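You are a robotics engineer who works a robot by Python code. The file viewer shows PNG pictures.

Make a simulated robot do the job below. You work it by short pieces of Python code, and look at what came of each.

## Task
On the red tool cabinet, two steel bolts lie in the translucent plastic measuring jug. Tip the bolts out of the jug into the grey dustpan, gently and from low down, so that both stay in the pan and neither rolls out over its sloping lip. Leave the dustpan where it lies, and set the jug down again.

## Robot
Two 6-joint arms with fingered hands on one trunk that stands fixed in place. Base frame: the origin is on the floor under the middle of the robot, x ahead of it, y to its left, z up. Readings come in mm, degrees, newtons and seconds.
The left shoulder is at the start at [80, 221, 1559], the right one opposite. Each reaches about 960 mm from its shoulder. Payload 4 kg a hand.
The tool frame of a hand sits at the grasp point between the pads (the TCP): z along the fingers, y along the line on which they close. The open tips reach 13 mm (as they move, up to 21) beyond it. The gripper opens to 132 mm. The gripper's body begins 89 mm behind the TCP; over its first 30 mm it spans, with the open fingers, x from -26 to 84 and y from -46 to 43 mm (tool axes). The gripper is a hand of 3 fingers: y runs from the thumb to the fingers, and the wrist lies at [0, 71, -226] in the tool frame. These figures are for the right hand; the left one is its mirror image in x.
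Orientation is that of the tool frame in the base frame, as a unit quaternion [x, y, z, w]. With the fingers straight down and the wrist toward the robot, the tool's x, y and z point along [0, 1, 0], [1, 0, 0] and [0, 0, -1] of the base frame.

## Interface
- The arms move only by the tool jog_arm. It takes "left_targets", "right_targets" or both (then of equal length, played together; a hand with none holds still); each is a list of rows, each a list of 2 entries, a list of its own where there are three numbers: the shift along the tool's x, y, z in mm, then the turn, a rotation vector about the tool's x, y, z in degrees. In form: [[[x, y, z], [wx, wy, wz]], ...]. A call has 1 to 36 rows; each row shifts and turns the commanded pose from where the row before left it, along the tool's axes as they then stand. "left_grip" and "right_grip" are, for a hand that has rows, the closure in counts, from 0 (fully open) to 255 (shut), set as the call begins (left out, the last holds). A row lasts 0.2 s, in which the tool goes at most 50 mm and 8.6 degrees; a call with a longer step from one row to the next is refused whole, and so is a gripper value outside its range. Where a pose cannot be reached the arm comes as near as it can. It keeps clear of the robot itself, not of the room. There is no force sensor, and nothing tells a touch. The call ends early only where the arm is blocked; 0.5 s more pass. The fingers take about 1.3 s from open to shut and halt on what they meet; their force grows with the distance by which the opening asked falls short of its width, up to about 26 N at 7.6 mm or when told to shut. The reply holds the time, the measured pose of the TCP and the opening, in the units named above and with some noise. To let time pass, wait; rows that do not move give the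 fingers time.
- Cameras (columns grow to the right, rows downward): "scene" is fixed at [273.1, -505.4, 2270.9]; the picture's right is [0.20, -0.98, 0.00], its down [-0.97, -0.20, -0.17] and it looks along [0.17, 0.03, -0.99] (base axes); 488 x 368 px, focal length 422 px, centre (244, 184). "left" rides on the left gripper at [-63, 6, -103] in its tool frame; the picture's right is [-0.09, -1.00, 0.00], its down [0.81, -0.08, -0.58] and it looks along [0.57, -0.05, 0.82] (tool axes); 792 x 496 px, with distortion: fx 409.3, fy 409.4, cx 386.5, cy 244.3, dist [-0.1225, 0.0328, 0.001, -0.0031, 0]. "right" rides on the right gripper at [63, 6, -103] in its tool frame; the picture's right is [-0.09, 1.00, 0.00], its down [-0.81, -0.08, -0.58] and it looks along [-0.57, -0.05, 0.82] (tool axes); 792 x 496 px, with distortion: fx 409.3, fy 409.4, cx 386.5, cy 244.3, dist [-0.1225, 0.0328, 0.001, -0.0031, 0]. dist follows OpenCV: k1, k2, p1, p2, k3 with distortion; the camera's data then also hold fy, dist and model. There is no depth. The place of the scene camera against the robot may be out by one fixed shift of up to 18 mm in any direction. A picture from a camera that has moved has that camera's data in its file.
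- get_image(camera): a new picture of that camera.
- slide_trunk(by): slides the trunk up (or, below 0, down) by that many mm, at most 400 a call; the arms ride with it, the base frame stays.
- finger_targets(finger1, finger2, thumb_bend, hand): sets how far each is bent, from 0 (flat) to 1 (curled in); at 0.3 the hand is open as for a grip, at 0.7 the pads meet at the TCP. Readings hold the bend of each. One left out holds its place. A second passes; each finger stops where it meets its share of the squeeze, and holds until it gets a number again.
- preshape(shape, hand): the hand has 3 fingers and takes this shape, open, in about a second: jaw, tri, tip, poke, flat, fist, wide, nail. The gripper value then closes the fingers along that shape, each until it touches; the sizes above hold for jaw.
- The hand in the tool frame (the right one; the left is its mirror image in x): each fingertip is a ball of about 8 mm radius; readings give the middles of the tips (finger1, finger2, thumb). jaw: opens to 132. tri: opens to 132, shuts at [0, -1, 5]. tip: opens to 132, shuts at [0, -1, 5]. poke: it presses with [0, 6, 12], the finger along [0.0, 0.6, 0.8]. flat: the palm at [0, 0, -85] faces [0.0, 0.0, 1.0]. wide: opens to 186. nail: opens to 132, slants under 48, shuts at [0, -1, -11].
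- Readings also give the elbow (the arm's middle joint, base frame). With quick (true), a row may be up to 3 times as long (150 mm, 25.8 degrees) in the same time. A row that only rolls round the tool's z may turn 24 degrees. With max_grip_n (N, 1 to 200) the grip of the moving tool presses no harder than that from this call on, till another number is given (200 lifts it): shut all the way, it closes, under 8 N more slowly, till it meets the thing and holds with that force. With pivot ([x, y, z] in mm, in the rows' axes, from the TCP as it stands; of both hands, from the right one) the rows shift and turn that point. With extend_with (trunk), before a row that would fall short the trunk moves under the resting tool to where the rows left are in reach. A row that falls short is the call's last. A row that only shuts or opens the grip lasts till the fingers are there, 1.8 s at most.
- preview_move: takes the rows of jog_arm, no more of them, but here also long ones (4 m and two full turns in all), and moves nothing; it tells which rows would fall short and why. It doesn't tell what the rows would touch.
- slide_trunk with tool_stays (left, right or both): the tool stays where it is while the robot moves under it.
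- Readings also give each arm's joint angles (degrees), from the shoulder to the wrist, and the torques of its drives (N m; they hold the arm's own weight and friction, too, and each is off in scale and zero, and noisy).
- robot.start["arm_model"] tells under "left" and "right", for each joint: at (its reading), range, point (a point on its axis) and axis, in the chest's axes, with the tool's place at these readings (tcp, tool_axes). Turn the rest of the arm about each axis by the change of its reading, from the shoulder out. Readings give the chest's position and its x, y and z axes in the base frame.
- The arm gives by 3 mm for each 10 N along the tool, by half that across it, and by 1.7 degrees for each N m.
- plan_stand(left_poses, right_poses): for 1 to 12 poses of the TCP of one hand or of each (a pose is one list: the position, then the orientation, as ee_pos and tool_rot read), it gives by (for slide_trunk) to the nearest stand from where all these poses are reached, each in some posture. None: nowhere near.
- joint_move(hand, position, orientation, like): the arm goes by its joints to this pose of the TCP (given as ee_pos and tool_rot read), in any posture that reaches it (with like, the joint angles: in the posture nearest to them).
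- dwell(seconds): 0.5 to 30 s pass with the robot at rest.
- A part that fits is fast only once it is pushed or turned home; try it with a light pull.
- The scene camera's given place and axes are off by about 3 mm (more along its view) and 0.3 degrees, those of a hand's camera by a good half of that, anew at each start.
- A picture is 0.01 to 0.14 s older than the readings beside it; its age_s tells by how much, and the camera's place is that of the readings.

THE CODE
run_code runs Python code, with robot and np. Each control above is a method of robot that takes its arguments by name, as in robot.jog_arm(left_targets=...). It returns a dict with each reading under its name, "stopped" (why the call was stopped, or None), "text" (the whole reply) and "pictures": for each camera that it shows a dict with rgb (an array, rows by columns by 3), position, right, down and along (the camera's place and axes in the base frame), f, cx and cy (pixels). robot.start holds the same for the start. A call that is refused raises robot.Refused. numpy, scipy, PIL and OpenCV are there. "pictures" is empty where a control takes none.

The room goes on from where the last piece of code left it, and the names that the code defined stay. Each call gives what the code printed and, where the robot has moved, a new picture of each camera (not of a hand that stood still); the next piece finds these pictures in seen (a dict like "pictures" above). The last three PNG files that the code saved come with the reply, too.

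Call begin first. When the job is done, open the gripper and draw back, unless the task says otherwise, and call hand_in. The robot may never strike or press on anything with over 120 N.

Request:
begin()

```text
The code runs in /workdir/runs/start0.
time_s: 0.0
left_ee_pos: [600.6, 220.5, 941.9]
left_tool_rot: [0.707, 0.707, -0.001, 0.0]
left_finger_gap: 131.8
left_shape: jaw
left_bend: [0.3, 0.3, 0.3]
left_fingertips: [[-11.9, 74.3, 5.3], [12.2, 74.1, 5.2], [-0.1, -74.2, 3.7]]
left_joint angles: [0.0, 38.8, 0.0, 37.0, 0.0, -115.7, 0.0]
left_joint torques: [0.68, 16.97, -0.07, 4.33, 0.02, -0.75, 0.05]
left_elbow: [342.9, 220.6, 1290.0]
right_ee_pos: [600.5, -221.9, 943.0]
right_tool_rot: [0.707, 0.707, -0.001, 0.0]
right_finger_gap: 132.1
right_shape: jaw
right_bend: [0.3, 0.3, 0.3]
right_fingertips: [[11.5, 73.9, 5.5], [-11.8, 75.0, 5.3], [0.0, -75.2, 3.8]]
right_joint angles: [0.0, 38.7, 0.0, 37.3, 0.0, -115.9, 0.0]
right_joint torques: [0.23, 19.06, 0.0, 6.0, 0.18, -0.56, -0.07]
right_elbow: [346.8, -220.8, 1289.4]
trunk travel left (down, up): [-811.0, 29.0]
chest position: [5.5, 0.1, 1558.4]
chest axes: [[1.0, 0.0, -0.0036], [0.0, 1.0, 0.0], [0.0036, 0.0, 1.0]]
at 0 s; pictures: scene, right, left
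```

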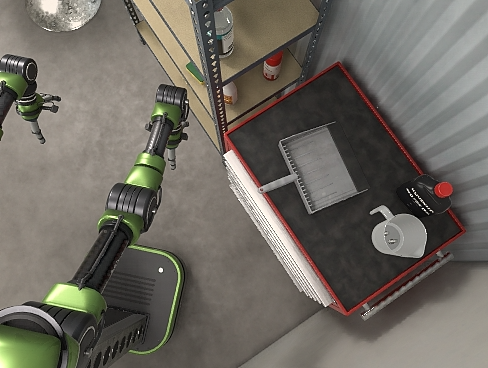

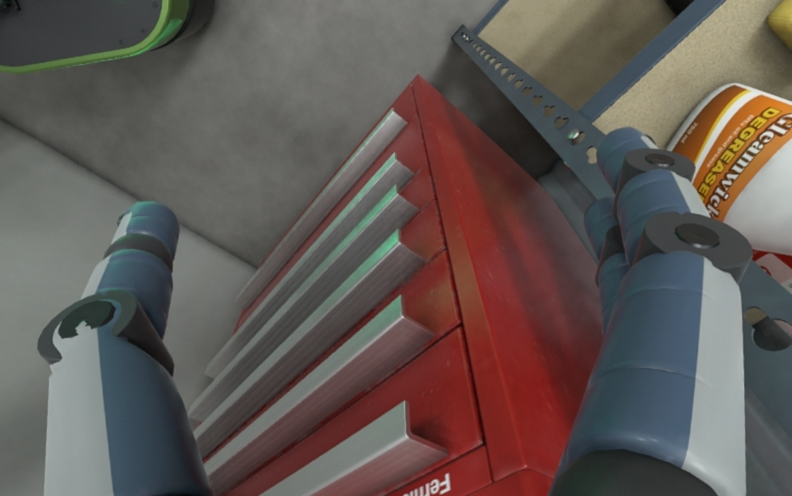

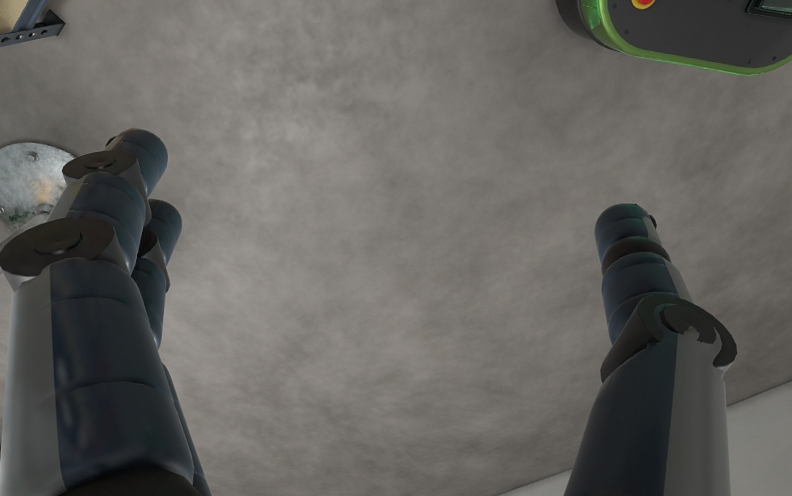

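```python
import numpy as np, cv2, json
from PIL import Image
s=robot.start
print(s.keys())
print(s['arm_model'])
for k,p in s['pictures'].items():
    print(k,{a:(b if a!='rgb' else b.shape) for a,b in p.items()})
im=s['pictures']['scene']['rgb']
Image.fromarray(im[40:340,200:488]).resize((1152,1200),Image.BICUBIC).save('a.png')
```

```text
dict_keys(['stopped', 'text', 'time_s', 'left_ee_pos', 'left_tool_rot', 'left_finger_gap', 'left_shape', 'left_bend', 'left_fingertips', 'left_joint angles', 'left_joint torques', 'left_elbow', 'right_ee_pos', 'right_tool_rot', 'right_finger_gap', 'right_shape', 'right_bend', 'right_fingertips', 'right_joint angles', 'right_joint torques', 'right_elbow', 'trunk travel left (down, up)', 'chest position', 'chest axes', 'pictures', 'arm_model'])
{'left': {'at': [0.0, 38.84, 0.0, 37.02, -0.01, -115.73, 0.0], 'range': [[-107.0, 107.0], [-66.0, 124.0], [0.0, 0.0], [2.0, 147.0], [-164.0, 164.0], [-115.0, 115.0], [-172.0, 172.0]], 'point': [[74.1, 220.9, 104.0], [74.4, 220.9, 0.4], [145.3, 220.9, -87.0], [340.1, 220.9, -266.9], [437.2, 220.9, -330.1], [662.9, 220.9, -386.1], [618.3, 220.9, -440.0]], 'axis': [[-0.0036, 0.0, 1.0], [0.0, -1.0, 0.0], [0.0, 0.0, 0.0], [0.0, -1.0, 0.0], [-0.9706, 0.0, 0.2408], [0.0, -1.0, -0.0001], [0.6383, -0.0001, 0.7698]], 'slides': [False, False, False, False, False, False, False], 'tcp': [593.6, 220.9, -612.1], 'tool_axes': [[0.0001, 1.0, 0.0], [1.0, -0.0001, 0.0059], [0.0059, 0.0, -1.0]]}, 'right': {'at': [0.01, 38.73, 0.0, 37.34, 0.0, -115.94, 0.0], 'range': [[-107.0, 107.0], [-66.0, 124.0], [0.0, 0.0], [2.0, 147.0], [-164.0, 164.0], [-115.0, 115.0], [-172.0, 172.0]], 'point': [[74.1, -220.8, 104.0], [74.4, -220.8, 0.4], [145.1, -220.8, -87.1], [339.6, -220.8, -267.4], [436.9, -220.9, -330.2], [662.9, -220.9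, -385.4], [618.2, -220.9, -439.3]], 'axis': [[0.0036, 0.0, -1.0], [-0.0002, -1.0, 0.0], [0.0, 0.0, 0.0], [-0.0002, -1.0, 0.0], [0.9715, -0.0002, -0.2372], [-0.0002, -1.0, 0.0001], [-0.6382, 0.0001, -0.7698]], 'slides': [False, False, False, False, False, False, False], 'tcp': [593.5, -220.9, -611.4], 'tool_axes': [[0.0001, 1.0, 0.0], [1.0, -0.0001, 0.0059], [0.0059, 0.0, -1.0]]}}
scene {'position': array([ 273.1, -505.4, 2270.9]), 'right': array([ 0.2002, -0.9798,  0.    ]), 'down': array([-0.9652, -0.1972, -0.1717]), 'along': array([ 0.1683,  0.0344, -0.9851]), 'f': 421.5, 'cx': 244.0, 'cy': 184.0, 'age_s': 0.049, 'rgb': (368, 488, 3)}
right {'position': array([ 605.5, -158. , 1046.3]), 'right': array([ 0.9958, -0.0921, -0.0015]), 'down': array([-0.0744, -0.8147,  0.5752]), 'along': array([-0.0542, -0.5726, -0.818 ]), 'f': 409.3, 'cx': 386.5, 'cy': 244.3, 'fy': 409.4, 'dist': array([-0.1225,  0.0328,  0.001 , -0.0031,  0.    ]), 'model': 'radial', 'age_s': 0.032, 'rgb': (496, 792, 3)}
left {'position': array([ 607.3,  157.4, 1044.2]), 'right': array([-0.9958, -0.0914,  0.0016]), 'down': array([-0.0738,  0.8147,  0.5751]), 'along': array([-0.0539,  0.5726, -0.8181]), 'f': 409.3, 'cx': 386.5, 'cy': 244.3, 'fy': 409.4, 'dist': array([-0.1225,  0.0328,  0.001 , -0.0031,  0.    ]), 'model': 'radial', 'age_s': 0.023, 'rgb': (496, 792, 3)}
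at 0 s; pictures: a.png
```

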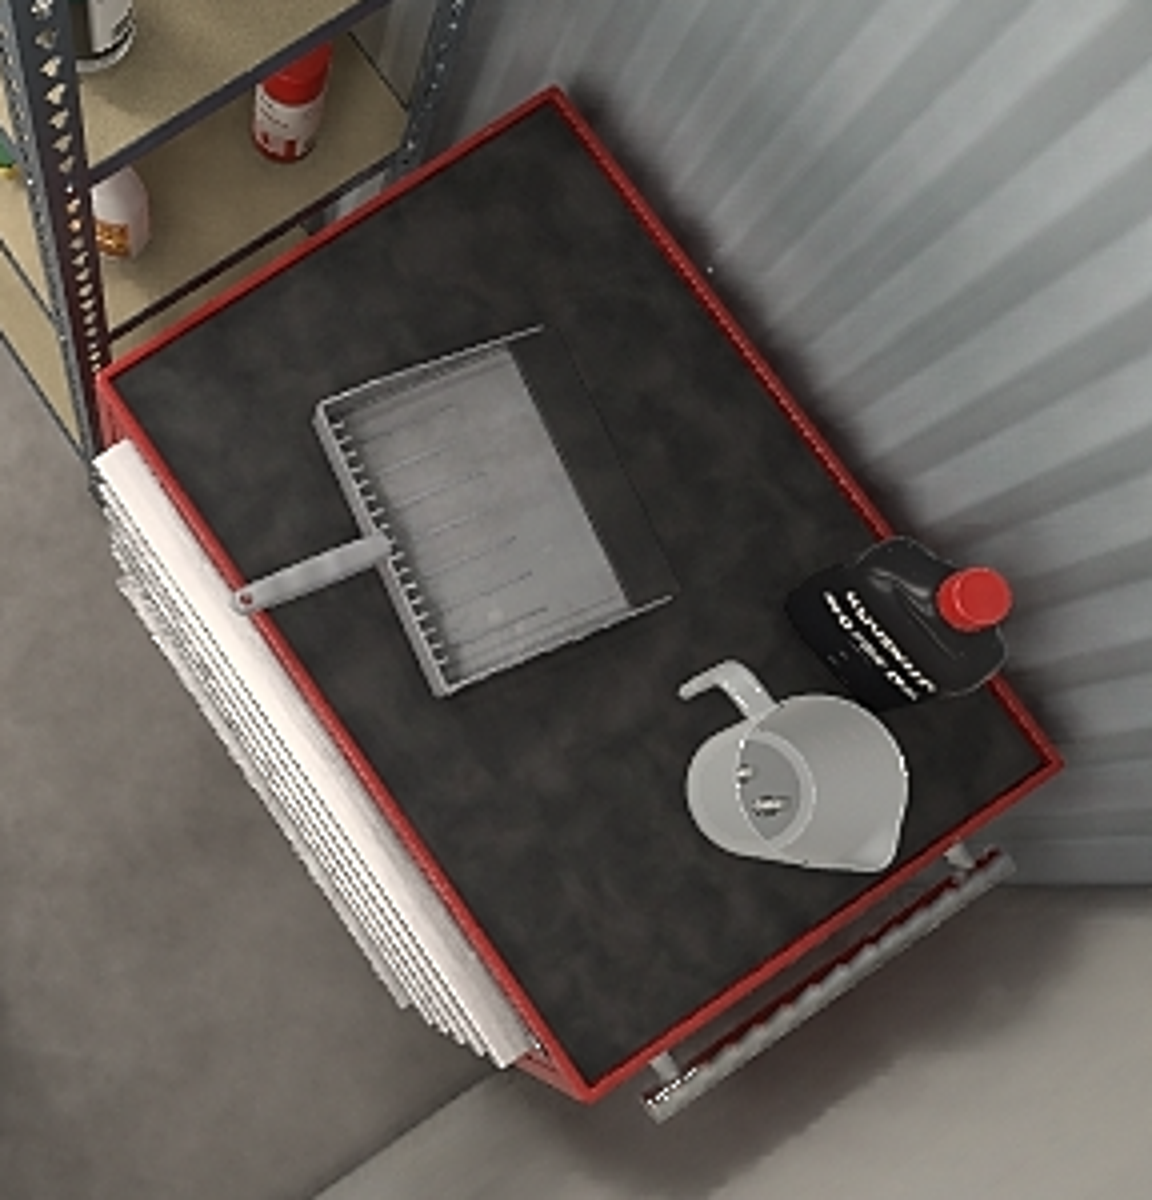

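```python
from scipy.spatial.transform import Rotation as Rot
np.set_printoptions(precision=2,suppress=True,linewidth=150)
def ray(p,u,v):
    if 'dist' in p:
        K=np.array([[p['f'],0,p['cx']],[0,p['fy'],p['cy']],[0,0,1.]])
        x,y=cv2.undistortPointsIter(np.array([[[u,v]]],float),K,np.array(p['dist'],float),None,None,(3,100,1e-9))[0,0]
    else:
        x,y=(u-p['cx'])/p['f'],(v-p['cy'])/p['f']
    d=x*p['right']+y*p['down']+p['along']
    return np.array(p['position'],float),d/np.linalg.norm(d)
def atz(p,u,v,z):
    o,d=ray(p,u,v); return o+d*(z-o[2])/d[2]
def proj(p,X):
    X=np.atleast_2d(np.array(X,float))-p['position']
    c=np.stack([X@p['right'],X@p['down'],X@p['along']],1)
    x,y=c[:,0]/c[:,2],c[:,1]/c[:,2]
    if 'dist' in p:
        k1,k2,p1,p2,k3=p['dist']; r2=x*x+y*y; f=1+k1*r2+k2*r2**2+k3*r2**3
        x,y=x*f+2*p1*x*y+p2*(r2+2*x*x),y*f+p1*(r2+2*y*y)+2*p2*x*y
    return np.stack([p['cx']+p['f']*x,p['cy']+p.get('fy',p['f'])*y],1)
def tri(obs):
    A=np.zeros((3,3));b=np.zeros(3);rs=[]
    for p,u,v in obs:
        o,d=ray(p,u,v);M=np.eye(3)-np.outer(d,d);A+=M;b+=M@o;rs.append((o,M))
    X=np.linalg.solve(A,b)
    return X,np.array([np.linalg.norm(M@(X-o)) for o,M in rs])
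S0=s['pictures']['scene'];R0=s['pictures']['right']
def sc(u,v): return (200+(u+.5)/4-.5,40+(v+.5)/4-.5)
for z in (850,900,950,1000):
    print(z,[atz(S0,*sc(*q),z) for q in [(100,375),(555,85),(1063,765),(588,1100)]])
print(atz(R0,418,75,0),atz(R0,418,75,100))
print(tri([(S0,*sc(100,375)),(R0,528,468)]))
```

```text
850 [array([ 678.28, -353.48,  850.  ]), array([1025.49, -698.98,  850.  ]), array([  508.14, -1215.89,   850.  ]), array([ 160.78, -868.42,  850.  ])]
900 [array([ 664.02, -358.82,  900.  ]), array([ 999.02, -692.17,  900.  ]), array([  499.86, -1190.89,   900.  ]), array([ 164.73, -855.64,  900.  ])]
950 [array([ 649.76, -364.17,  950.  ]), array([ 972.54, -685.36,  950.  ]), array([  491.59, -1165.89,   950.  ]), array([ 168.69, -842.87,  950.  ])]
1000 [array([ 635.5 , -369.51, 1000.  ]), array([ 946.07, -678.55, 1000.  ]), array([  483.32, -1140.89,  1000.  ]), array([ 172.64, -830.09, 1000.  ])]
[ 661.01 -389.54    0.  ] [ 655.71 -367.41  100.  ]
(array([ 653.03, -363.87,  952.03]), array([3.73, 3.73]))
at 0 s; pictures: none, as the robot has not moved
```

```python
from scipy.optimize import least_squares
AM=s['arm_model']['right']
IDX=[0,1,3,4,5,6]
def fk(q,chest,pts=False):
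    # q: 7 readings; chest=(pos,axes)
    R=np.eye(3);t=np.zeros(3);P=[]
    for i in IDX:
        a=np.array(AM['axis'][i]);a/=np.linalg.norm(a);p=np.array(AM['point'][i])
        P.append(R@p+t)
        Ri=Rot.from_rotvec(a*np.radians(q[i]-AM['at'][i])).as_matrix()
        t=R@(p-Ri@p)+t;R=R@Ri
    C=np.array(chest[1]).T
    pos=C@(R@np.array(AM['tcp'])+t)+chest[0]
    M=C@R@np.array(AM['tool_axes']).T
    if pts: return pos,M,[C@p+chest[0] for p in P]
    return pos,M
def chest_of(r): return (np.array(r['chest position']),np.array(r['chest axes']))
print(fk(s['right_joint angles'],chest_of(s),True))
rng=np.array(AM['range'])
def ik(pos,M,chest,q0):
    def f(x):
        q=np.zeros(7);q[IDX]=x
        p,m=fk(q,chest)
        return np.r_[p-pos,Rot.from_matrix(m@M.T).as_rotvec()*300]
    x0=np.clip(np.array(q0,float)[IDX],rng[IDX,0]+.1,rng[IDX,1]-.1)
    r=least_squares(f,x0,bounds=(rng[IDX,0],rng[IDX,1]),xtol=1e-5,ftol=1e-5)
    q=np.zeros(7);q[IDX]=r.x
    return q,np.linalg.norm(r.fun)
print('post',atz(R0,462,30,0),tri([(R0,590,160),(S0,*sc(88,450))]))
print('jug base',atz(S0,*sc(752,793),950))
for z in (1050,1080,1110): print('rim',z,atz(S0,*sc(822,780),z),atz(S0,*sc(738,780),z),atz(S0,*sc(908,780),z),'spout',atz(S0,*sc(886,868),z),'handle',atz(S0,*sc(735,668),z))
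for q in [(335,415),(450,680),(680,590),(560,325),(510,350),(625,605)]: print(atz(S0,*sc(*q),950))
print('bottle',atz(S0,*sc(785,605),950),atz(S0,*sc(870,710),950),atz(S0,*sc(975,597),1170))
```

```text
(array([ 596.39, -220.71,  944.37]), array([[-0.,  1.,  0.],
       [ 1.,  0.,  0.],
       [-0.,  0., -1.]]), [array([  79.97, -220.7 , 1662.13]), array([  79.9 , -220.7 , 1558.53]), array([ 344.  , -220.65, 1289.64]), array([ 440.99, -220.74, 1226.37]), array([ 666.73, -220.7 , 1170.08]), array([ 621.8 , -220.71, 1116.37])])
post [ 770.69 -293.      0.  ] (array([ 694.43, -318.73,  745.48]), array([63.41, 63.41]))
jug base [ 421.51 -931.26  950.  ]
rim 1050 [ 429.58 -947.07 1050.  ] [ 417.47 -887.81 1050.  ] [  441.98 -1007.74  1050.  ] spout [  376.73 -1000.31  1050.  ] handle [ 497.42 -873.97 1050.  ]
rim 1080 [ 425.74 -936.22 1080.  ] [ 413.93 -878.41 1080.  ] [ 437.83 -995.4  1080.  ] spout [ 374.18 -988.15 1080.  ] handle [ 491.91 -864.92 1080.  ]
rim 1110 [ 421.89 -925.37 1110.  ] [ 410.38 -869.02 1110.  ] [ 433.68 -983.06 1110.  ] spout [ 371.63 -975.99 1110.  ] handle [ 486.4  -855.86 1110.  ]
[ 655.   -557.39  950.  ]
[ 461.48 -685.78  950.  ]
[ 568.8  -852.35  950.  ]
[ 766.37 -723.42  950.  ]
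[ 737.26 -686.96  950.  ]
[ 548.13 -811.43  950.  ]
bottle [ 573.53 -935.75  950.  ] [  504.15 -1012.73   950.  ] [ 553.97 -986.47 1170.  ]
at 0 s; pictures: none, as the robot has not moved
```

```python
from scipy.spatial.transform import Slerp
last=s
def cur(r=None):
    r=r or last
    return np.array(r['right_ee_pos'],float),Rot.from_quat(r['right_tool_rot']).as_matrix()
def frame(head,pitch,roll):
    # z at heading, pitched down by pitch; roll=0: x up (y right); roll about tool z
    h,p=np.radians([head,pitch])
    z=np.array([np.cos(h)*np.cos(p),np.sin(h)*np.cos(p),-np.sin(p)])
    y=np.array([np.sin(h),-np.cos(h),0]);x=np.cross(y,z)
    return np.stack([x,y,z],1)@Rot.from_euler('z',roll,degrees=True).as_matrix()
def path(p0,M0,p1,M1,mm=30,deg=6):
    ang=np.degrees(Rot.from_matrix(M0.T@M1).magnitude())
    n=max(1,int(np.ceil(max(np.linalg.norm(p1-p0)/mm,ang/deg))))
    sl=Slerp([0,1],Rot.from_matrix([M0,M1]))
    return [(p0+(p1-p0)*t,sl(t).as_matrix()) for t in np.arange(1,n+1)/n]
def rows_of(p0,M0,poses):
    rows=[]
    for p,M in poses:
        rows.append([(M0.T@(p-p0)).tolist(),np.degrees(Rot.from_matrix(M0.T@M).as_rotvec()).tolist()])
        p0,M0=p,M
    return rows
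def show(r):
    print('stopped',r['stopped'],'t',r['time_s'],'pos',r['right_ee_pos'],'rot',r['right_tool_rot'],'gap',r['right_finger_gap'],'\n q',r['right_joint angles'],'elbow',r['right_elbow'],'chest',r['chest position'],'\n tq',r['right_joint torques'],'bend',r['right_bend'])
def play(poses,start=None,**kw):
    global last
    p0,M0=start or cur()
    rows=rows_of(p0,M0,poses)
    for i in range(0,len(rows),36):
        last=robot.jog_arm(right_targets=rows[i:i+36],**kw)
        if last['stopped']: print(last['text']);break
    show(last);return last
def goto(p1,M1=None,mm=30,deg=6,**kw):
    p0,M0=cur()
    if M1 is None:M1=M0
    return play(path(p0,M0,np.array(p1,float),M1,mm,deg),**kw)
def sim(poses,dz=0,q=None,every=1):
    ch=chest_of(last);ch=(ch[0]+[0,0,dz],ch[1])
    q=np.array(last['right_joint angles']) if q is None else q
    for i,(p,M) in enumerate(poses):
        q,e=ik(p,M,ch,q)
        if i%every==0 or i==len(poses)-1 or e>2:
            P=fk(q,ch,True)[2];print(i,p.round(),'q',q[IDX].round(),'err %.1f'%e,'elb',P[2].round(),'wr',P[4].round())
    return q
print('disc',tri([(S0,63,5),(s['pictures']['left'],30,185)]))
p0,M0=cur()
M1=frame(0,60,-90);print(M1)
A=(np.array([560,-200,1050.]),M1)
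B=(np.array([520,-330,1250.]),frame(-25,35,-70))
C=(np.array([400,-680,1230.]),frame(-55,20,0))
ps=path(p0,M0,*A)+path(*A,*B)+path(*B,*C)
sim(ps,every=2)
```

```text
disc (array([1294.76,  588.53,  361.52]), array([29.34, 29.34]))
[[ 0.    0.87  0.5 ]
 [ 1.   -0.    0.  ]
 [ 0.    0.5  -0.87]]
0 [ 594. -218.  961.] q [  -0.   35.   45.    0. -115.    0.] err 19.3 elb [ 328. -219. 1275.] wr [ 658. -218. 1177.]
1 [ 587. -215.  979.] q [  -1.   27.   60.    0. -115.    1.] err 33.2 elb [ 287. -218. 1243.] wr [ 626. -214. 1188.]
2 [ 580. -211.  996.] q [  -1.   20.   74.    0. -115.    1.] err 37.5 elb [ 243. -217. 1219.] wr [ 587. -211. 1205.]
3 [ 574. -207. 1014.] q [  -2.   14.   85.    1. -115.    2.] err 35.7 elb [ 210. -217. 1205.] wr [ 553. -207. 1224.]
4 [ 567. -204. 1032.] q [  -2.   10.   94.    1. -115.    2.] err 30.5 elb [ 183. -217. 1196.] wr [ 524. -204. 1244.]
5 [ 560. -200. 1050.] q [  -3.    7.  102.    1. -115.    3.] err 23.2 elb [ 162. -217. 1191.] wr [ 498. -200. 1263.]
6 [ 556. -214. 1072.] q [  -1.    5.  107.    2. -115.    6.] err 24.8 elb [ 148. -219. 1188.] wr [ 480. -213. 1280.]
7 [ 551. -229. 1094.] q [   1.    3.  112.    3. -115.    9.] err 25.5 elb [ 137. -221. 1186.] wr [ 463. -225. 1298.]
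8 [ 547. -243. 1117.] q [   2.    2.  117.    4. -115.   12.] err 25.6 elb [ 128. -223. 1185.] wr [ 447. -236. 1315.]
9 [ 542. -258. 1139.] q [   4.    1.  121.    5. -115.   16.] err 25.4 elb [ 121. -224. 1184.] wr [ 431. -246. 1332.]
10 [ 538. -272. 1161.] q [   6.   -0.  125.    6. -115.   19.] err 24.9 elb [ 116. -224. 1183.] wr [ 417. -255. 1348.]
11 [ 533. -287. 1183.] q [   8.   -1.  129.    7. -115.   22.] err 24.2 elb [ 113. -225. 1183.] wr [ 403. -264. 1365.]
12 [ 529. -301. 1206.] q [   9.   -1.  132.    8. -115.   25.] err 23.5 elb [ 113. -226. 1183.] wr [ 391. -272. 1381.]
13 [ 524. -316. 1228.] q [  11.   -1.  135.    9. -115.   29.] err 22.9 elb [ 114. -227. 1183.] wr [ 379. -279. 1396.]
14 [ 520. -330. 1250.] q [  13.   -0.  138.   10. -115.   32.] err 22.5 elb [ 117. -229. 1184.] wr [ 368. -286. 1412.]
15 [ 512. -353. 1249.] q [  18.   -0.  139.   14. -115.   34.] err 9.5 elb [ 116. -232. 1184.] wr [ 357. -309. 1416.]
16 [ 504. -377. 1247.] q [  23.   -0.  139.   18. -114.   36.] err 0.0 elb [ 112. -234. 1183.] wr [ 345. -333. 1417.]
18 [ 488. -423. 1245.] q [  33.   -4.  139.   26. -105.   37.] err 0.0 elb [  91. -228. 1182.] wr [ 316. -372. 1399.]
20 [ 472. -470. 1242.] q [ 42.  -6. 137.  33. -98.  39.] err 0.0 elb [  80. -221. 1182.] wr [ 290. -408. 1380.]
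22 [ 456. -517. 1239.] q [ 50.  -6. 134.  40. -91.  41.] err 0.0 elb [  78. -218. 1182.] wr [ 268. -442. 1362.]
24 [ 440. -563. 1237.] q [ 56.  -6. 130.  46. -84.  43.] err 0.0 elb [  80. -221. 1182.] wr [ 250. -473. 1344.]
26 [ 424. -610. 1234.] q [ 61.  -4. 126.  51. -77.  46.] err 0.0 elb [  85. -230. 1182.] wr [ 235. -503. 1328.]
28 [ 408. -657. 1231.] q [ 65.  -2. 121.  56. -71.  50.] err 0.0 elb [  91. -244. 1182.] wr [ 224. -532. 1313.]
29 [ 400. -680. 1230.] q [ 67.  -1. 118.  57. -67.  52.] err 0.0 elb [  94. -252. 1183.] wr [ 220. -547. 1307.]
at 0 s; pictures: none, as the robot has not moved
```

```python
def q7(a):
    q=np.zeros(7);q[IDX]=a;return q
def jpath(qs,mm=30,deg=6):
    ch=chest_of(last);out=[]
    for a,b in zip(qs[:-1],qs[1:]):
        n=2
        while True:
            ps=[fk(a+(b-a)*t,ch) for t in np.arange(n+1)/n]
            if all(np.linalg.norm(u[0]-v[0])<mm and np.degrees(Rot.from_matrix(u[1].T@v[1]).magnitude())<deg for u,v in zip(ps[:-1],ps[1:])):break
            n+=1
        out+=ps[1:]
    return out
q0=np.array(last['right_joint angles'])
qs=[q0,q7([0,12,75,0,-110,0]),q7([5,-5,120,10,-105,10]),q7([67,-1,118,57,-67,52])]
ps=jpath(qs)
sim(ps,every=3)
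pv=robot.preview_move(right_targets=rows_of(*cur(),ps)[:36]);print(pv['text'])
```

```text
0 [ 581. -221.  922.] q [  -0.   30.   50.    0. -114.    0.] err 0.0 elb [ 299. -221. 1252.] wr [ 629. -221. 1153.]
3 [ 539. -223.  925.] q [   1.   10.   81.    1. -109.    1.] err 0.0 elb [ 182. -222. 1196.] wr [ 524. -226. 1161.]
6 [ 549. -229.  988.] q [   2.    3.   98.    5. -108.    5.] err 0.0 elb [ 141. -223. 1187.] wr [ 483. -238. 1215.]
9 [ 543. -234. 1065.] q [   4.   -3.  114.    9. -106.    9.] err 0.0 elb [  99. -222. 1182.] wr [ 430. -247. 1272.]
12 [ 549. -276. 1104.] q [  11.   -5.  120.   15. -101.   14.] err 0.0 elb [  88. -222. 1182.] wr [ 407. -285. 1293.]
15 [ 557. -342. 1123.] q [ 20.  -4. 120.  22. -95.  20.] err 0.0 elb [  91. -225. 1182.] wr [ 395. -339. 1295.]
18 [ 553. -412. 1143.] q [ 30.  -3. 119.  29. -90.  27.] err 0.0 elb [  94. -228. 1182.] wr [ 375. -390. 1297.]
21 [ 535. -484. 1163.] q [ 39.  -3. 119.  36. -84.  33.] err 0.0 elb [  95. -233. 1182.] wr [ 346. -437. 1299.]
24 [ 502. -555. 1184.] q [ 48.  -2. 119.  43. -78.  39.] err 0.0 elb [  96. -238. 1182.] wr [ 310. -480. 1301.]
27 [ 455. -621. 1205.] q [ 58.  -2. 118.  50. -73.  46.] err 0.0 elb [  95. -244. 1183.] wr [ 267. -517. 1302.]
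30 [ 396. -681. 1226.] q [ 67.  -1. 118.  57. -67.  52.] err 0.0 elb [  92. -250. 1183.] wr [ 218. -546. 1304.]
every row is in reach
right fingertips at the last pose, as now bent (base frame): [[337.0, -729.0, 1237.0], [333.0, -722.0, 1214.0], [457.0, -640.0, 1225.0]]
at 0 s; pictures: scene
```

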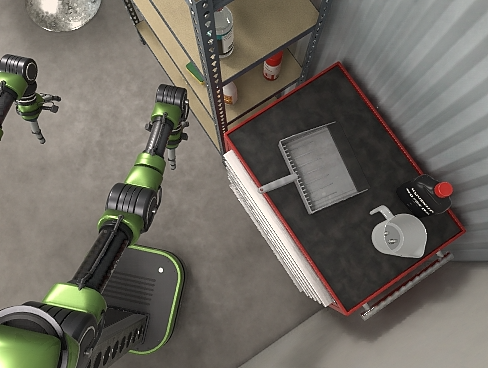

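```python
r=play(ps)
```

```text
stopped None t 7.5 pos [390.3, -679.3, 1226.4] rot [0.728, -0.379, 0.505, 0.267] gap 132.1 
 q [68.1, -1.5, 0.0, 118.8, 57.9, -68.0, 51.7] elbow [90.8, -245.1, 1181.4] chest [3.1, -1.8, 1559.1] 
 tq [0.14, 8.17, 0.39, 7.23, 0.79, 0.58, -0.2] bend [0.3, 0.3, 0.3]
at 7 s; pictures: scene, right
```

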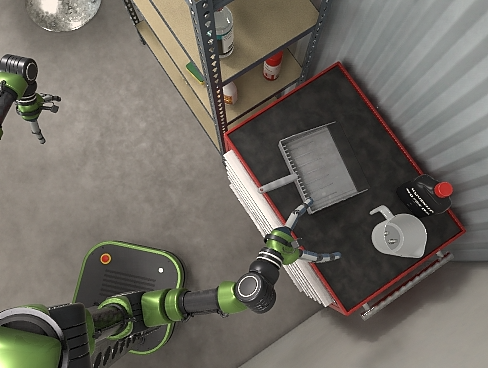

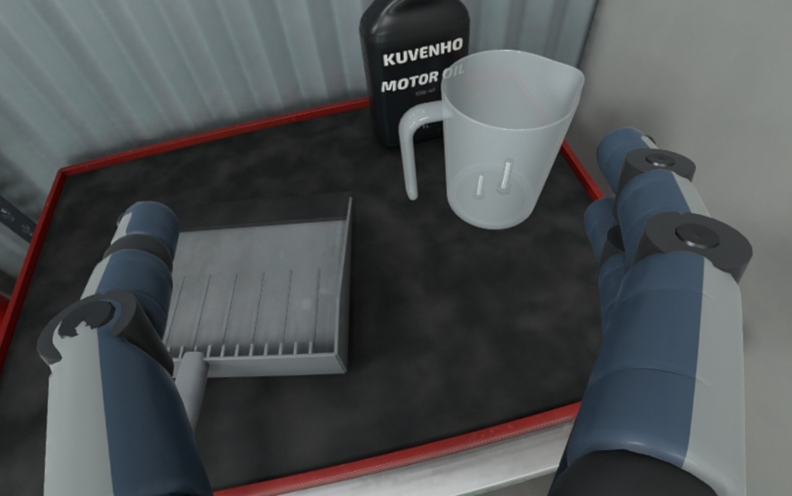

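```python
V1=seen['right']
def crop(p,box,k,name):
    im=Image.fromarray(p['rgb']).crop(box);im.resize((im.width*k,im.height*k),Image.BICUBIC).save(name)
crop(V1,(380,30,620,250),5,'a.png')
last=robot.slide_trunk(by=-150,tool_stays='right');show(last)
p1,M1=np.array([400,-770,1080.]),frame(-50,-12,0)
sim(path(*cur(),p1,M1),every=2)
```

```text
stopped None t 10.3 pos [390.5, -678.9, 1226.4] rot [0.728, -0.379, 0.505, 0.267] gap 132.1 
 q [68.1, 12.4, 0.0, 131.8, 52.2, -83.7, 74.4] elbow [126.4, -331.2, 1049.4] chest [2.9, -1.2, 1408.9] 
 tq [0.18, 10.79, 0.34, 5.11, 0.55, 1.01, -0.24] bend [0.3, 0.3, 0.3]
0 [ 392. -694. 1202.] q [ 69.   9. 127.  56. -76.  63.] err 0.0 elb [ 111. -308. 1044.] wr [ 208. -558. 1260.]
2 [ 395. -724. 1153.] q [ 71.   5. 114.  71. -65.  37.] err 0.0 elb [ 100. -287. 1038.] wr [ 202. -589. 1169.]
4 [ 398. -755. 1104.] q [ 73.   7.  96.  89. -62.   7.] err 0.0 elb [ 102. -299. 1041.] wr [ 202. -626. 1078.]
5 [ 400. -770. 1080.] q [ 73.   9.  85.  98. -64.  -7.] err 0.0 elb [ 106. -317. 1045.] wr [ 204. -646. 1033.]
at 10 s; pictures: scene, left, a.png
```

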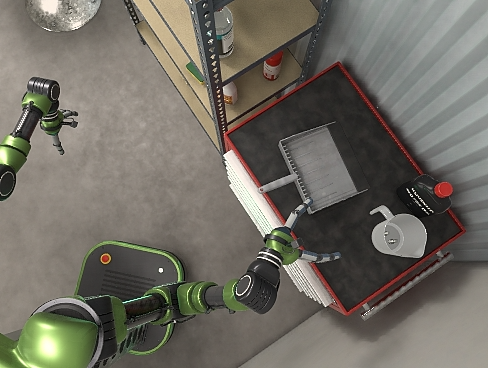

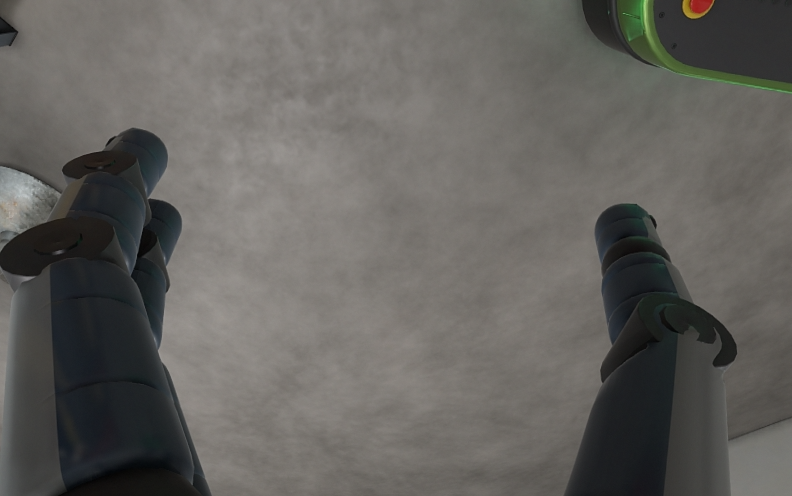

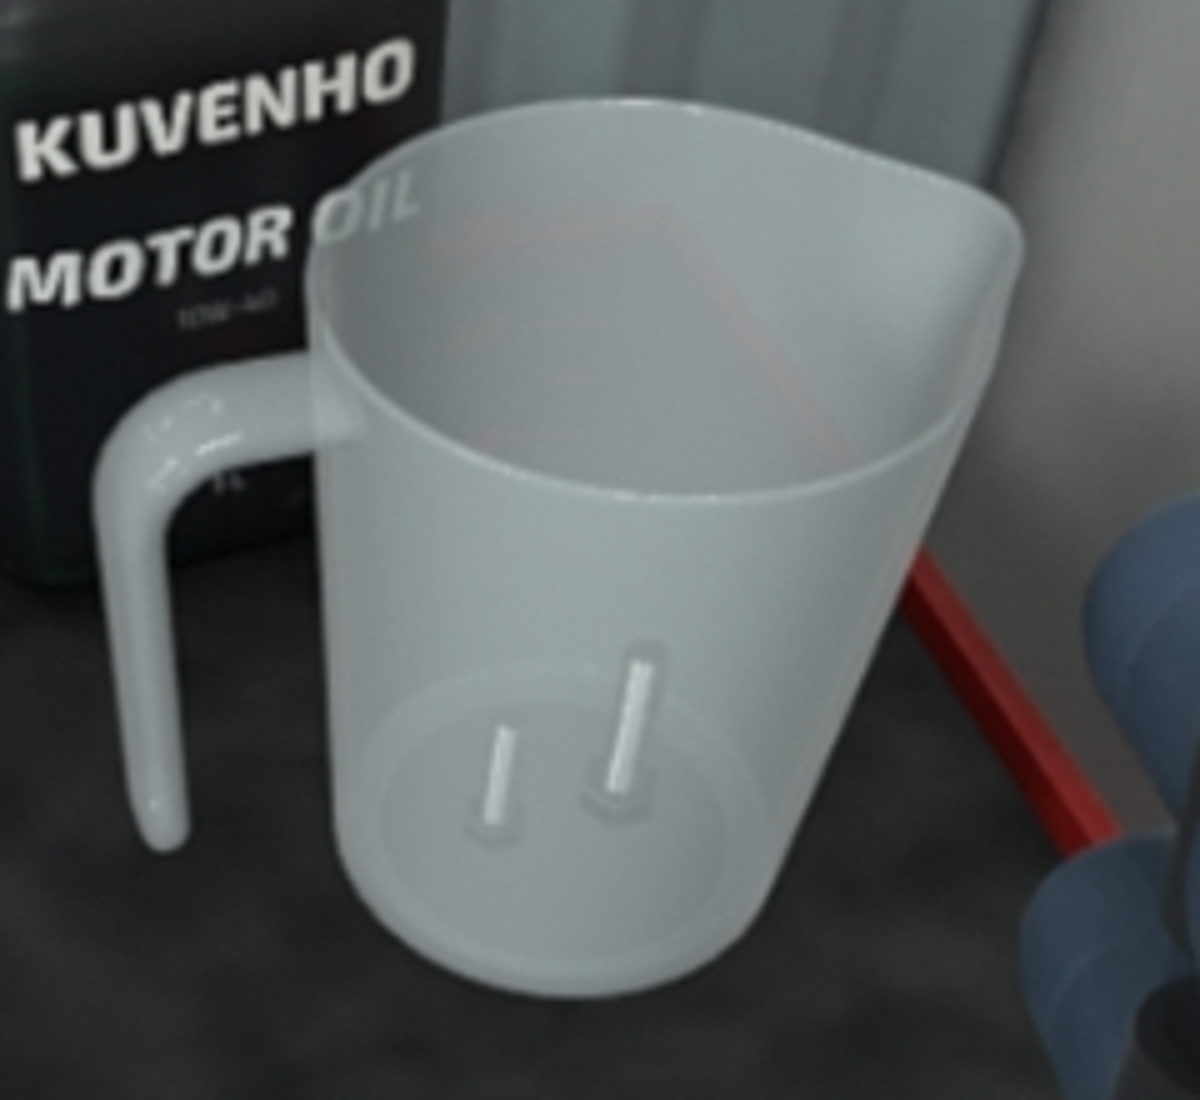

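```python
r=goto([410,-750,1100.],frame(-55,-10,0))
```

```text
stopped None t 12.0 pos [411.1, -748.6, 1097.4] rot [0.568, -0.296, 0.681, 0.355] gap 132.1 
 q [69.7, 4.8, 0.0, 95.0, 93.0, -54.5, -0.5] elbow [102.5, -286.0, 1041.0] chest [2.9, -1.3, 1408.9] 
 tq [-0.3, 10.43, 0.36, 7.94, 0.74, -0.01, -0.24] bend [0.3, 0.3, 0.3]
at 12 s; pictures: scene, right
```

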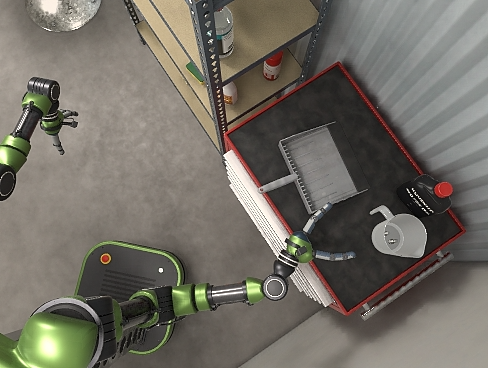

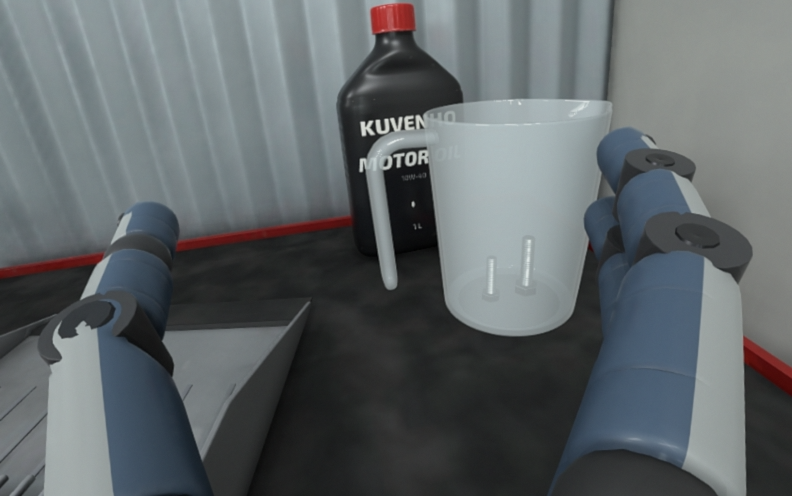

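```python
V2=seen['right']
crop(V2,(350,80,630,350),4,'a.png')
p1,M1=np.array([530,-640,1190.]),frame(-75,15,0)
sim(path(*cur(),p1,M1),every=2)
r=goto(p1,M1)
```

```text
0 [ 428. -733. 1111.] q [ 64.   3. 101.  84. -47.  10.] err 0.0 elb [ 102. -273. 1036.] wr [ 249. -581. 1083.]
2 [ 462. -702. 1137.] q [ 55.   2. 112.  57. -38.  41.] err 0.0 elb [ 108. -264. 1036.] wr [ 298. -531. 1138.]
4 [ 496. -671. 1164.] q [ 44.   5. 118.  23. -41.  76.] err 0.0 elb [ 130. -272. 1039.] wr [ 351. -487. 1193.]
6 [ 530. -640. 1190.] q [ 35.  12. 119.   1. -53.  99.] err 0.0 elb [ 174. -288. 1050.] wr [ 405. -448. 1248.]
stopped None t 14.0 pos [530.2, -641.8, 1191.5] rot [0.631, -0.482, 0.482, 0.371] gap 132.1 
 q [35.3, 12.3, 0.0, 120.0, 1.5, -53.8, 98.6] elbow [175.9, -285.8, 1051.8] chest [3.9, -1.9, 1409.9] 
 tq [0.17, 12.84, 0.22, 6.52, 0.01, 0.95, -0.25] bend [0.3, 0.3, 0.3]
at 14 s; pictures: scene, right, a.png
```

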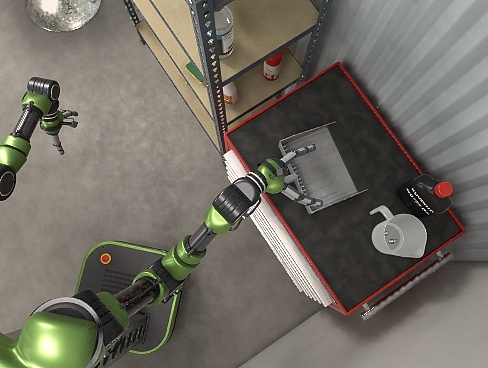

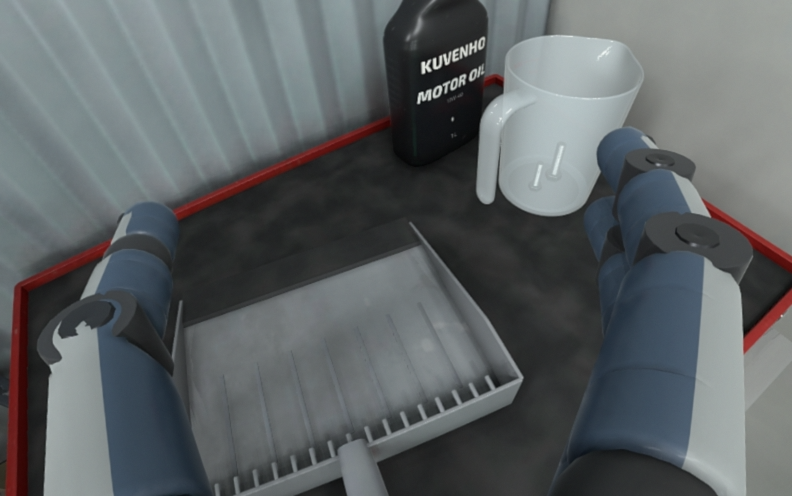

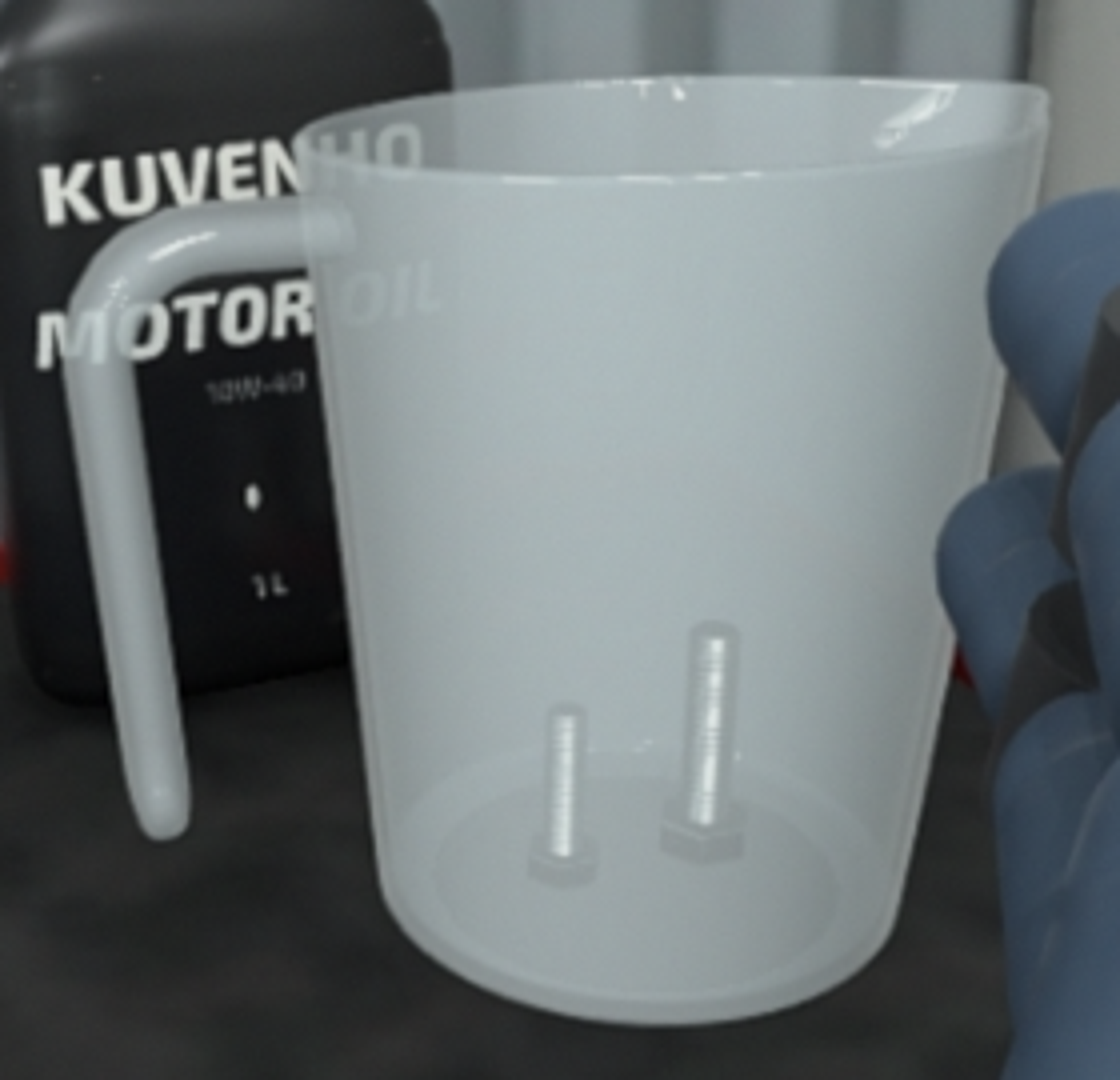

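```python
V3=seen['right']
crop(V3,(460,20,660,230),5,'a.png')
crop(V3,(160,200,540,496),3,'b.png')
crop(V1,(150,180,380,420),4,'c.png')
```

```text
at 14 s; pictures: a.png, b.png, c.png
```

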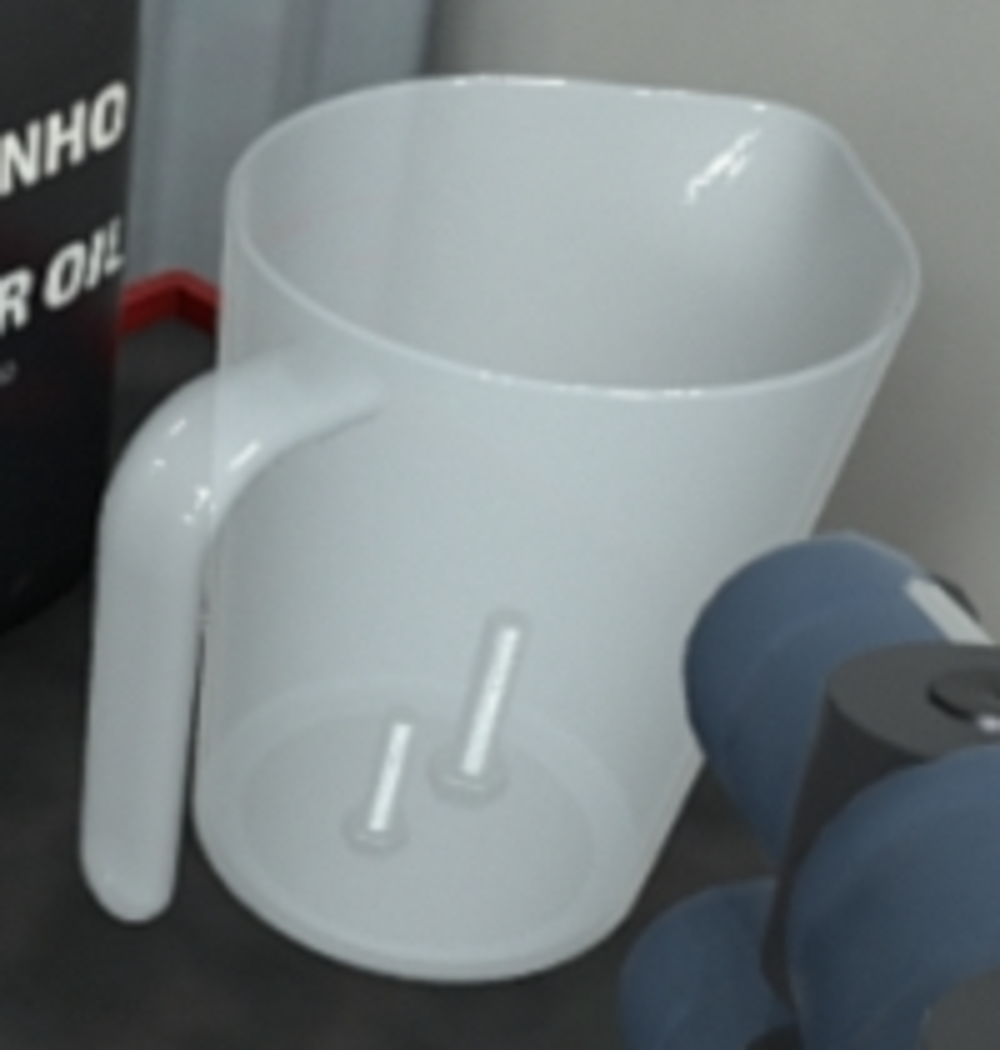

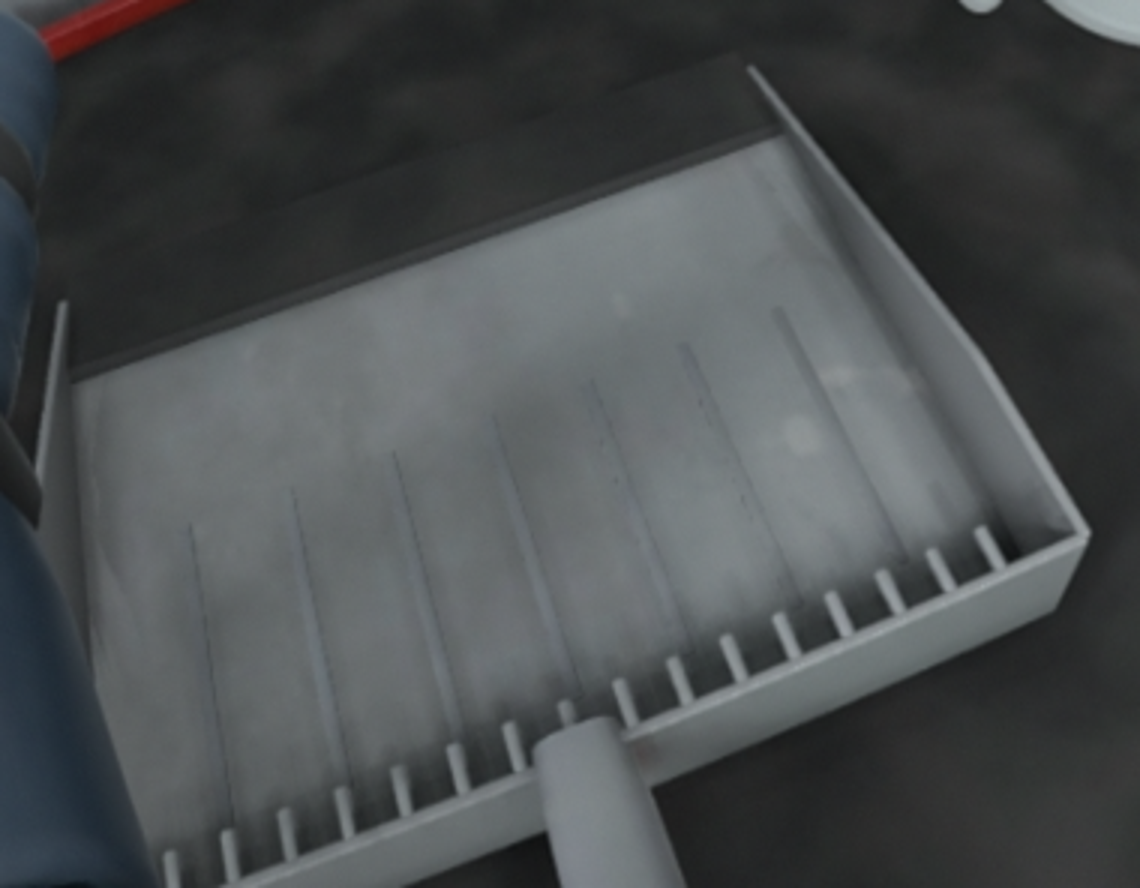

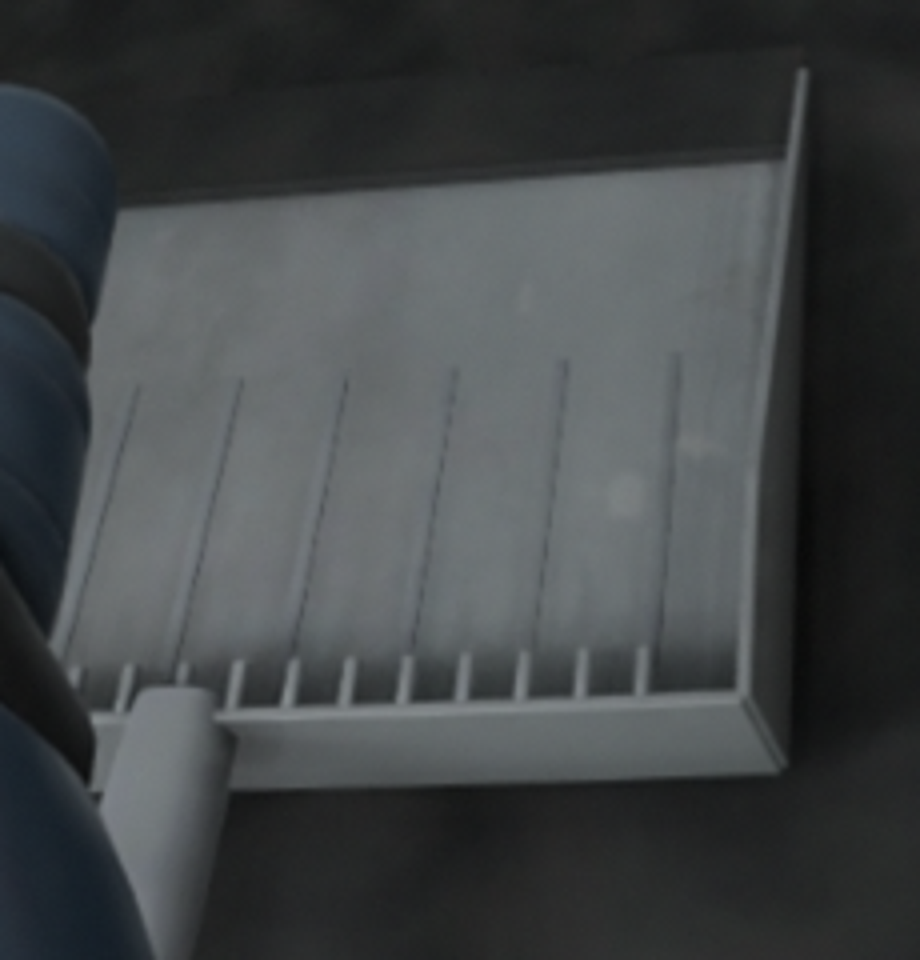

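```python
def cp(p,x0,y0,k): return lambda u,v:(p,x0+(u+.5)/k-.5,y0+(v+.5)/k-.5)
j1=cp(V1,380,30,5);j2=cp(V2,350,80,4);j3=cp(V3,460,20,5);d3=cp(V3,160,200,3);d1=cp(V1,150,180,4);s0=cp(S0,200,40,4)
for n,o in dict(
 bolt1top=[j1(645,652),j2(714,630),j3(508,620)],
 bolt2top=[j1(508,722),j2(567,710),j3(403,718)],
 bolt1head=[j1(617,795),j2(703,832),j3(468,778)],
 htip=[j1(163,835),j2(163,825),j3(130,895)],
 hbend=[j1(150,450),j2(115,290),j3(165,490)],
 spout=[j1(1010,215),j2(1046,95),j3(812,118)],
 pan_backR_top=[d3(1087,534),d1(745,695)],
 pan_backR_bot=[d3(1055,608),d1(786,770)],
 pan_tipR=[d3(752,68),d1(803,70),(V2,309,302)],
 pan_greyR=[d3(782,137),d1(783,160)],
 spot=[d3(800,436),d1(624,497)],
 rib=[d3(780,310),d1(677,355)],
 rib4=[d3(492,415),d1(347,373)],
 hroot=[d3(573,728),d1(175,690)],
 tipL=[d3(63,302),s0(541,327)],
 hend=[s0(238,602),(V1,180,470)],
 cabcorner=[(V1,60,168),(V3,15,284)],
 cap=[(V2,393,8),s0(975,597)],
 ).items(): print(n,*tri(o))
rimpts=[j1(*q) for q in [(310,280),(330,335),(400,420),(500,472),(620,498),(750,497),(850,475),(350,185),(450,125),(560,100),(650,98)]]+[j2(*q) for q in [(296,140),(350,165),(450,177),(600,182),(750,176),(350,112),(450,92),(600,78)]]+[j3(*q) for q in [(230,190),(260,275),(350,342),(480,378),(620,395),(750,390),(850,358),(300,112),(400,82),(500,75)]]
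basepts=[j1(*q) for q in [(345,870),(400,945),(480,985),(570,997),(660,985),(730,945)]]+[j2(*q) for q in [(390,915),(450,975),(550,1012),(680,1025),(790,1010),(860,975)]]+[j3(*q) for q in [(205,860),(270,928),(360,968),(470,982),(560,965),(615,928)]]
def fitc(pts,x0):
    def f(x):
        t=np.linspace(0,2*np.pi,1500);C=np.stack([x[0]+x[3]*np.cos(t),x[1]+x[3]*np.sin(t),x[2]+0*t],1)
        return [np.min(np.linalg.norm(proj(p,C)-[u,v],axis=1)) for p,u,v in pts]
    r=least_squares(f,x0,diff_step=1e-4);return r.x,np.abs(r.fun).max()
print('rim',fitc(rimpts,[422,-930,1095,57]));print('base',fitc(basepts,[422,-930,950,45]))
```

```text
bolt1top [ 427.64 -941.26 1013.67] [1.3  1.46 1.29]
bolt2top [ 447.74 -918.87 1002.65] [1.22 1.34 1.14]
bolt1head [ 427.   -940.4   970.35] [1.14 1.58 1.34]
htip [ 499.68 -861.6   995.53] [0.51 2.39 2.51]
hbend [ 502.49 -866.24 1089.04] [2.15 0.84 1.71]
spout [ 386.8  -984.39 1106.34] [2.74 1.91 1.42]
pan_backR_top [ 460.61 -679.77 1013.23] [0.01 0.01]
pan_backR_bot [ 460.08 -679.4   965.2 ] [0.24 0.24]
pan_tipR [ 573.41 -845.11  968.31] [1.38 1.54 2.04]
pan_greyR [ 555.64 -811.98  975.91] [0.42 0.42]
spot [ 531.95 -712.16  970.52] [0.05 0.05]
rib [ 544.71 -750.01  972.15] [0.1 0.1]
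rib4 [ 618.02 -701.25  971.72] [0.1 0.1]
hroot [ 561.64 -616.33 1015.6 ] [0.14 0.14]
tipL [ 744.81 -699.28  998.6 ] [2.11 2.11]
hend [ 492.6  -528.5  1009.35] [22.62 22.62]
cabcorner [ 975.59 -687.13  975.79] [0.01 0.01]
cap [ 553.96 -977.5  1184.56] [4.53 4.53]
rim (array([ 438.3 , -933.56, 1106.54,   60.01]), np.float64(3.098650559582813))
base (array([ 438.08, -932.9 ,  960.99,   50.07]), np.float64(1.9436423647698196))
at 14 s; pictures: none, as the robot has not moved
```

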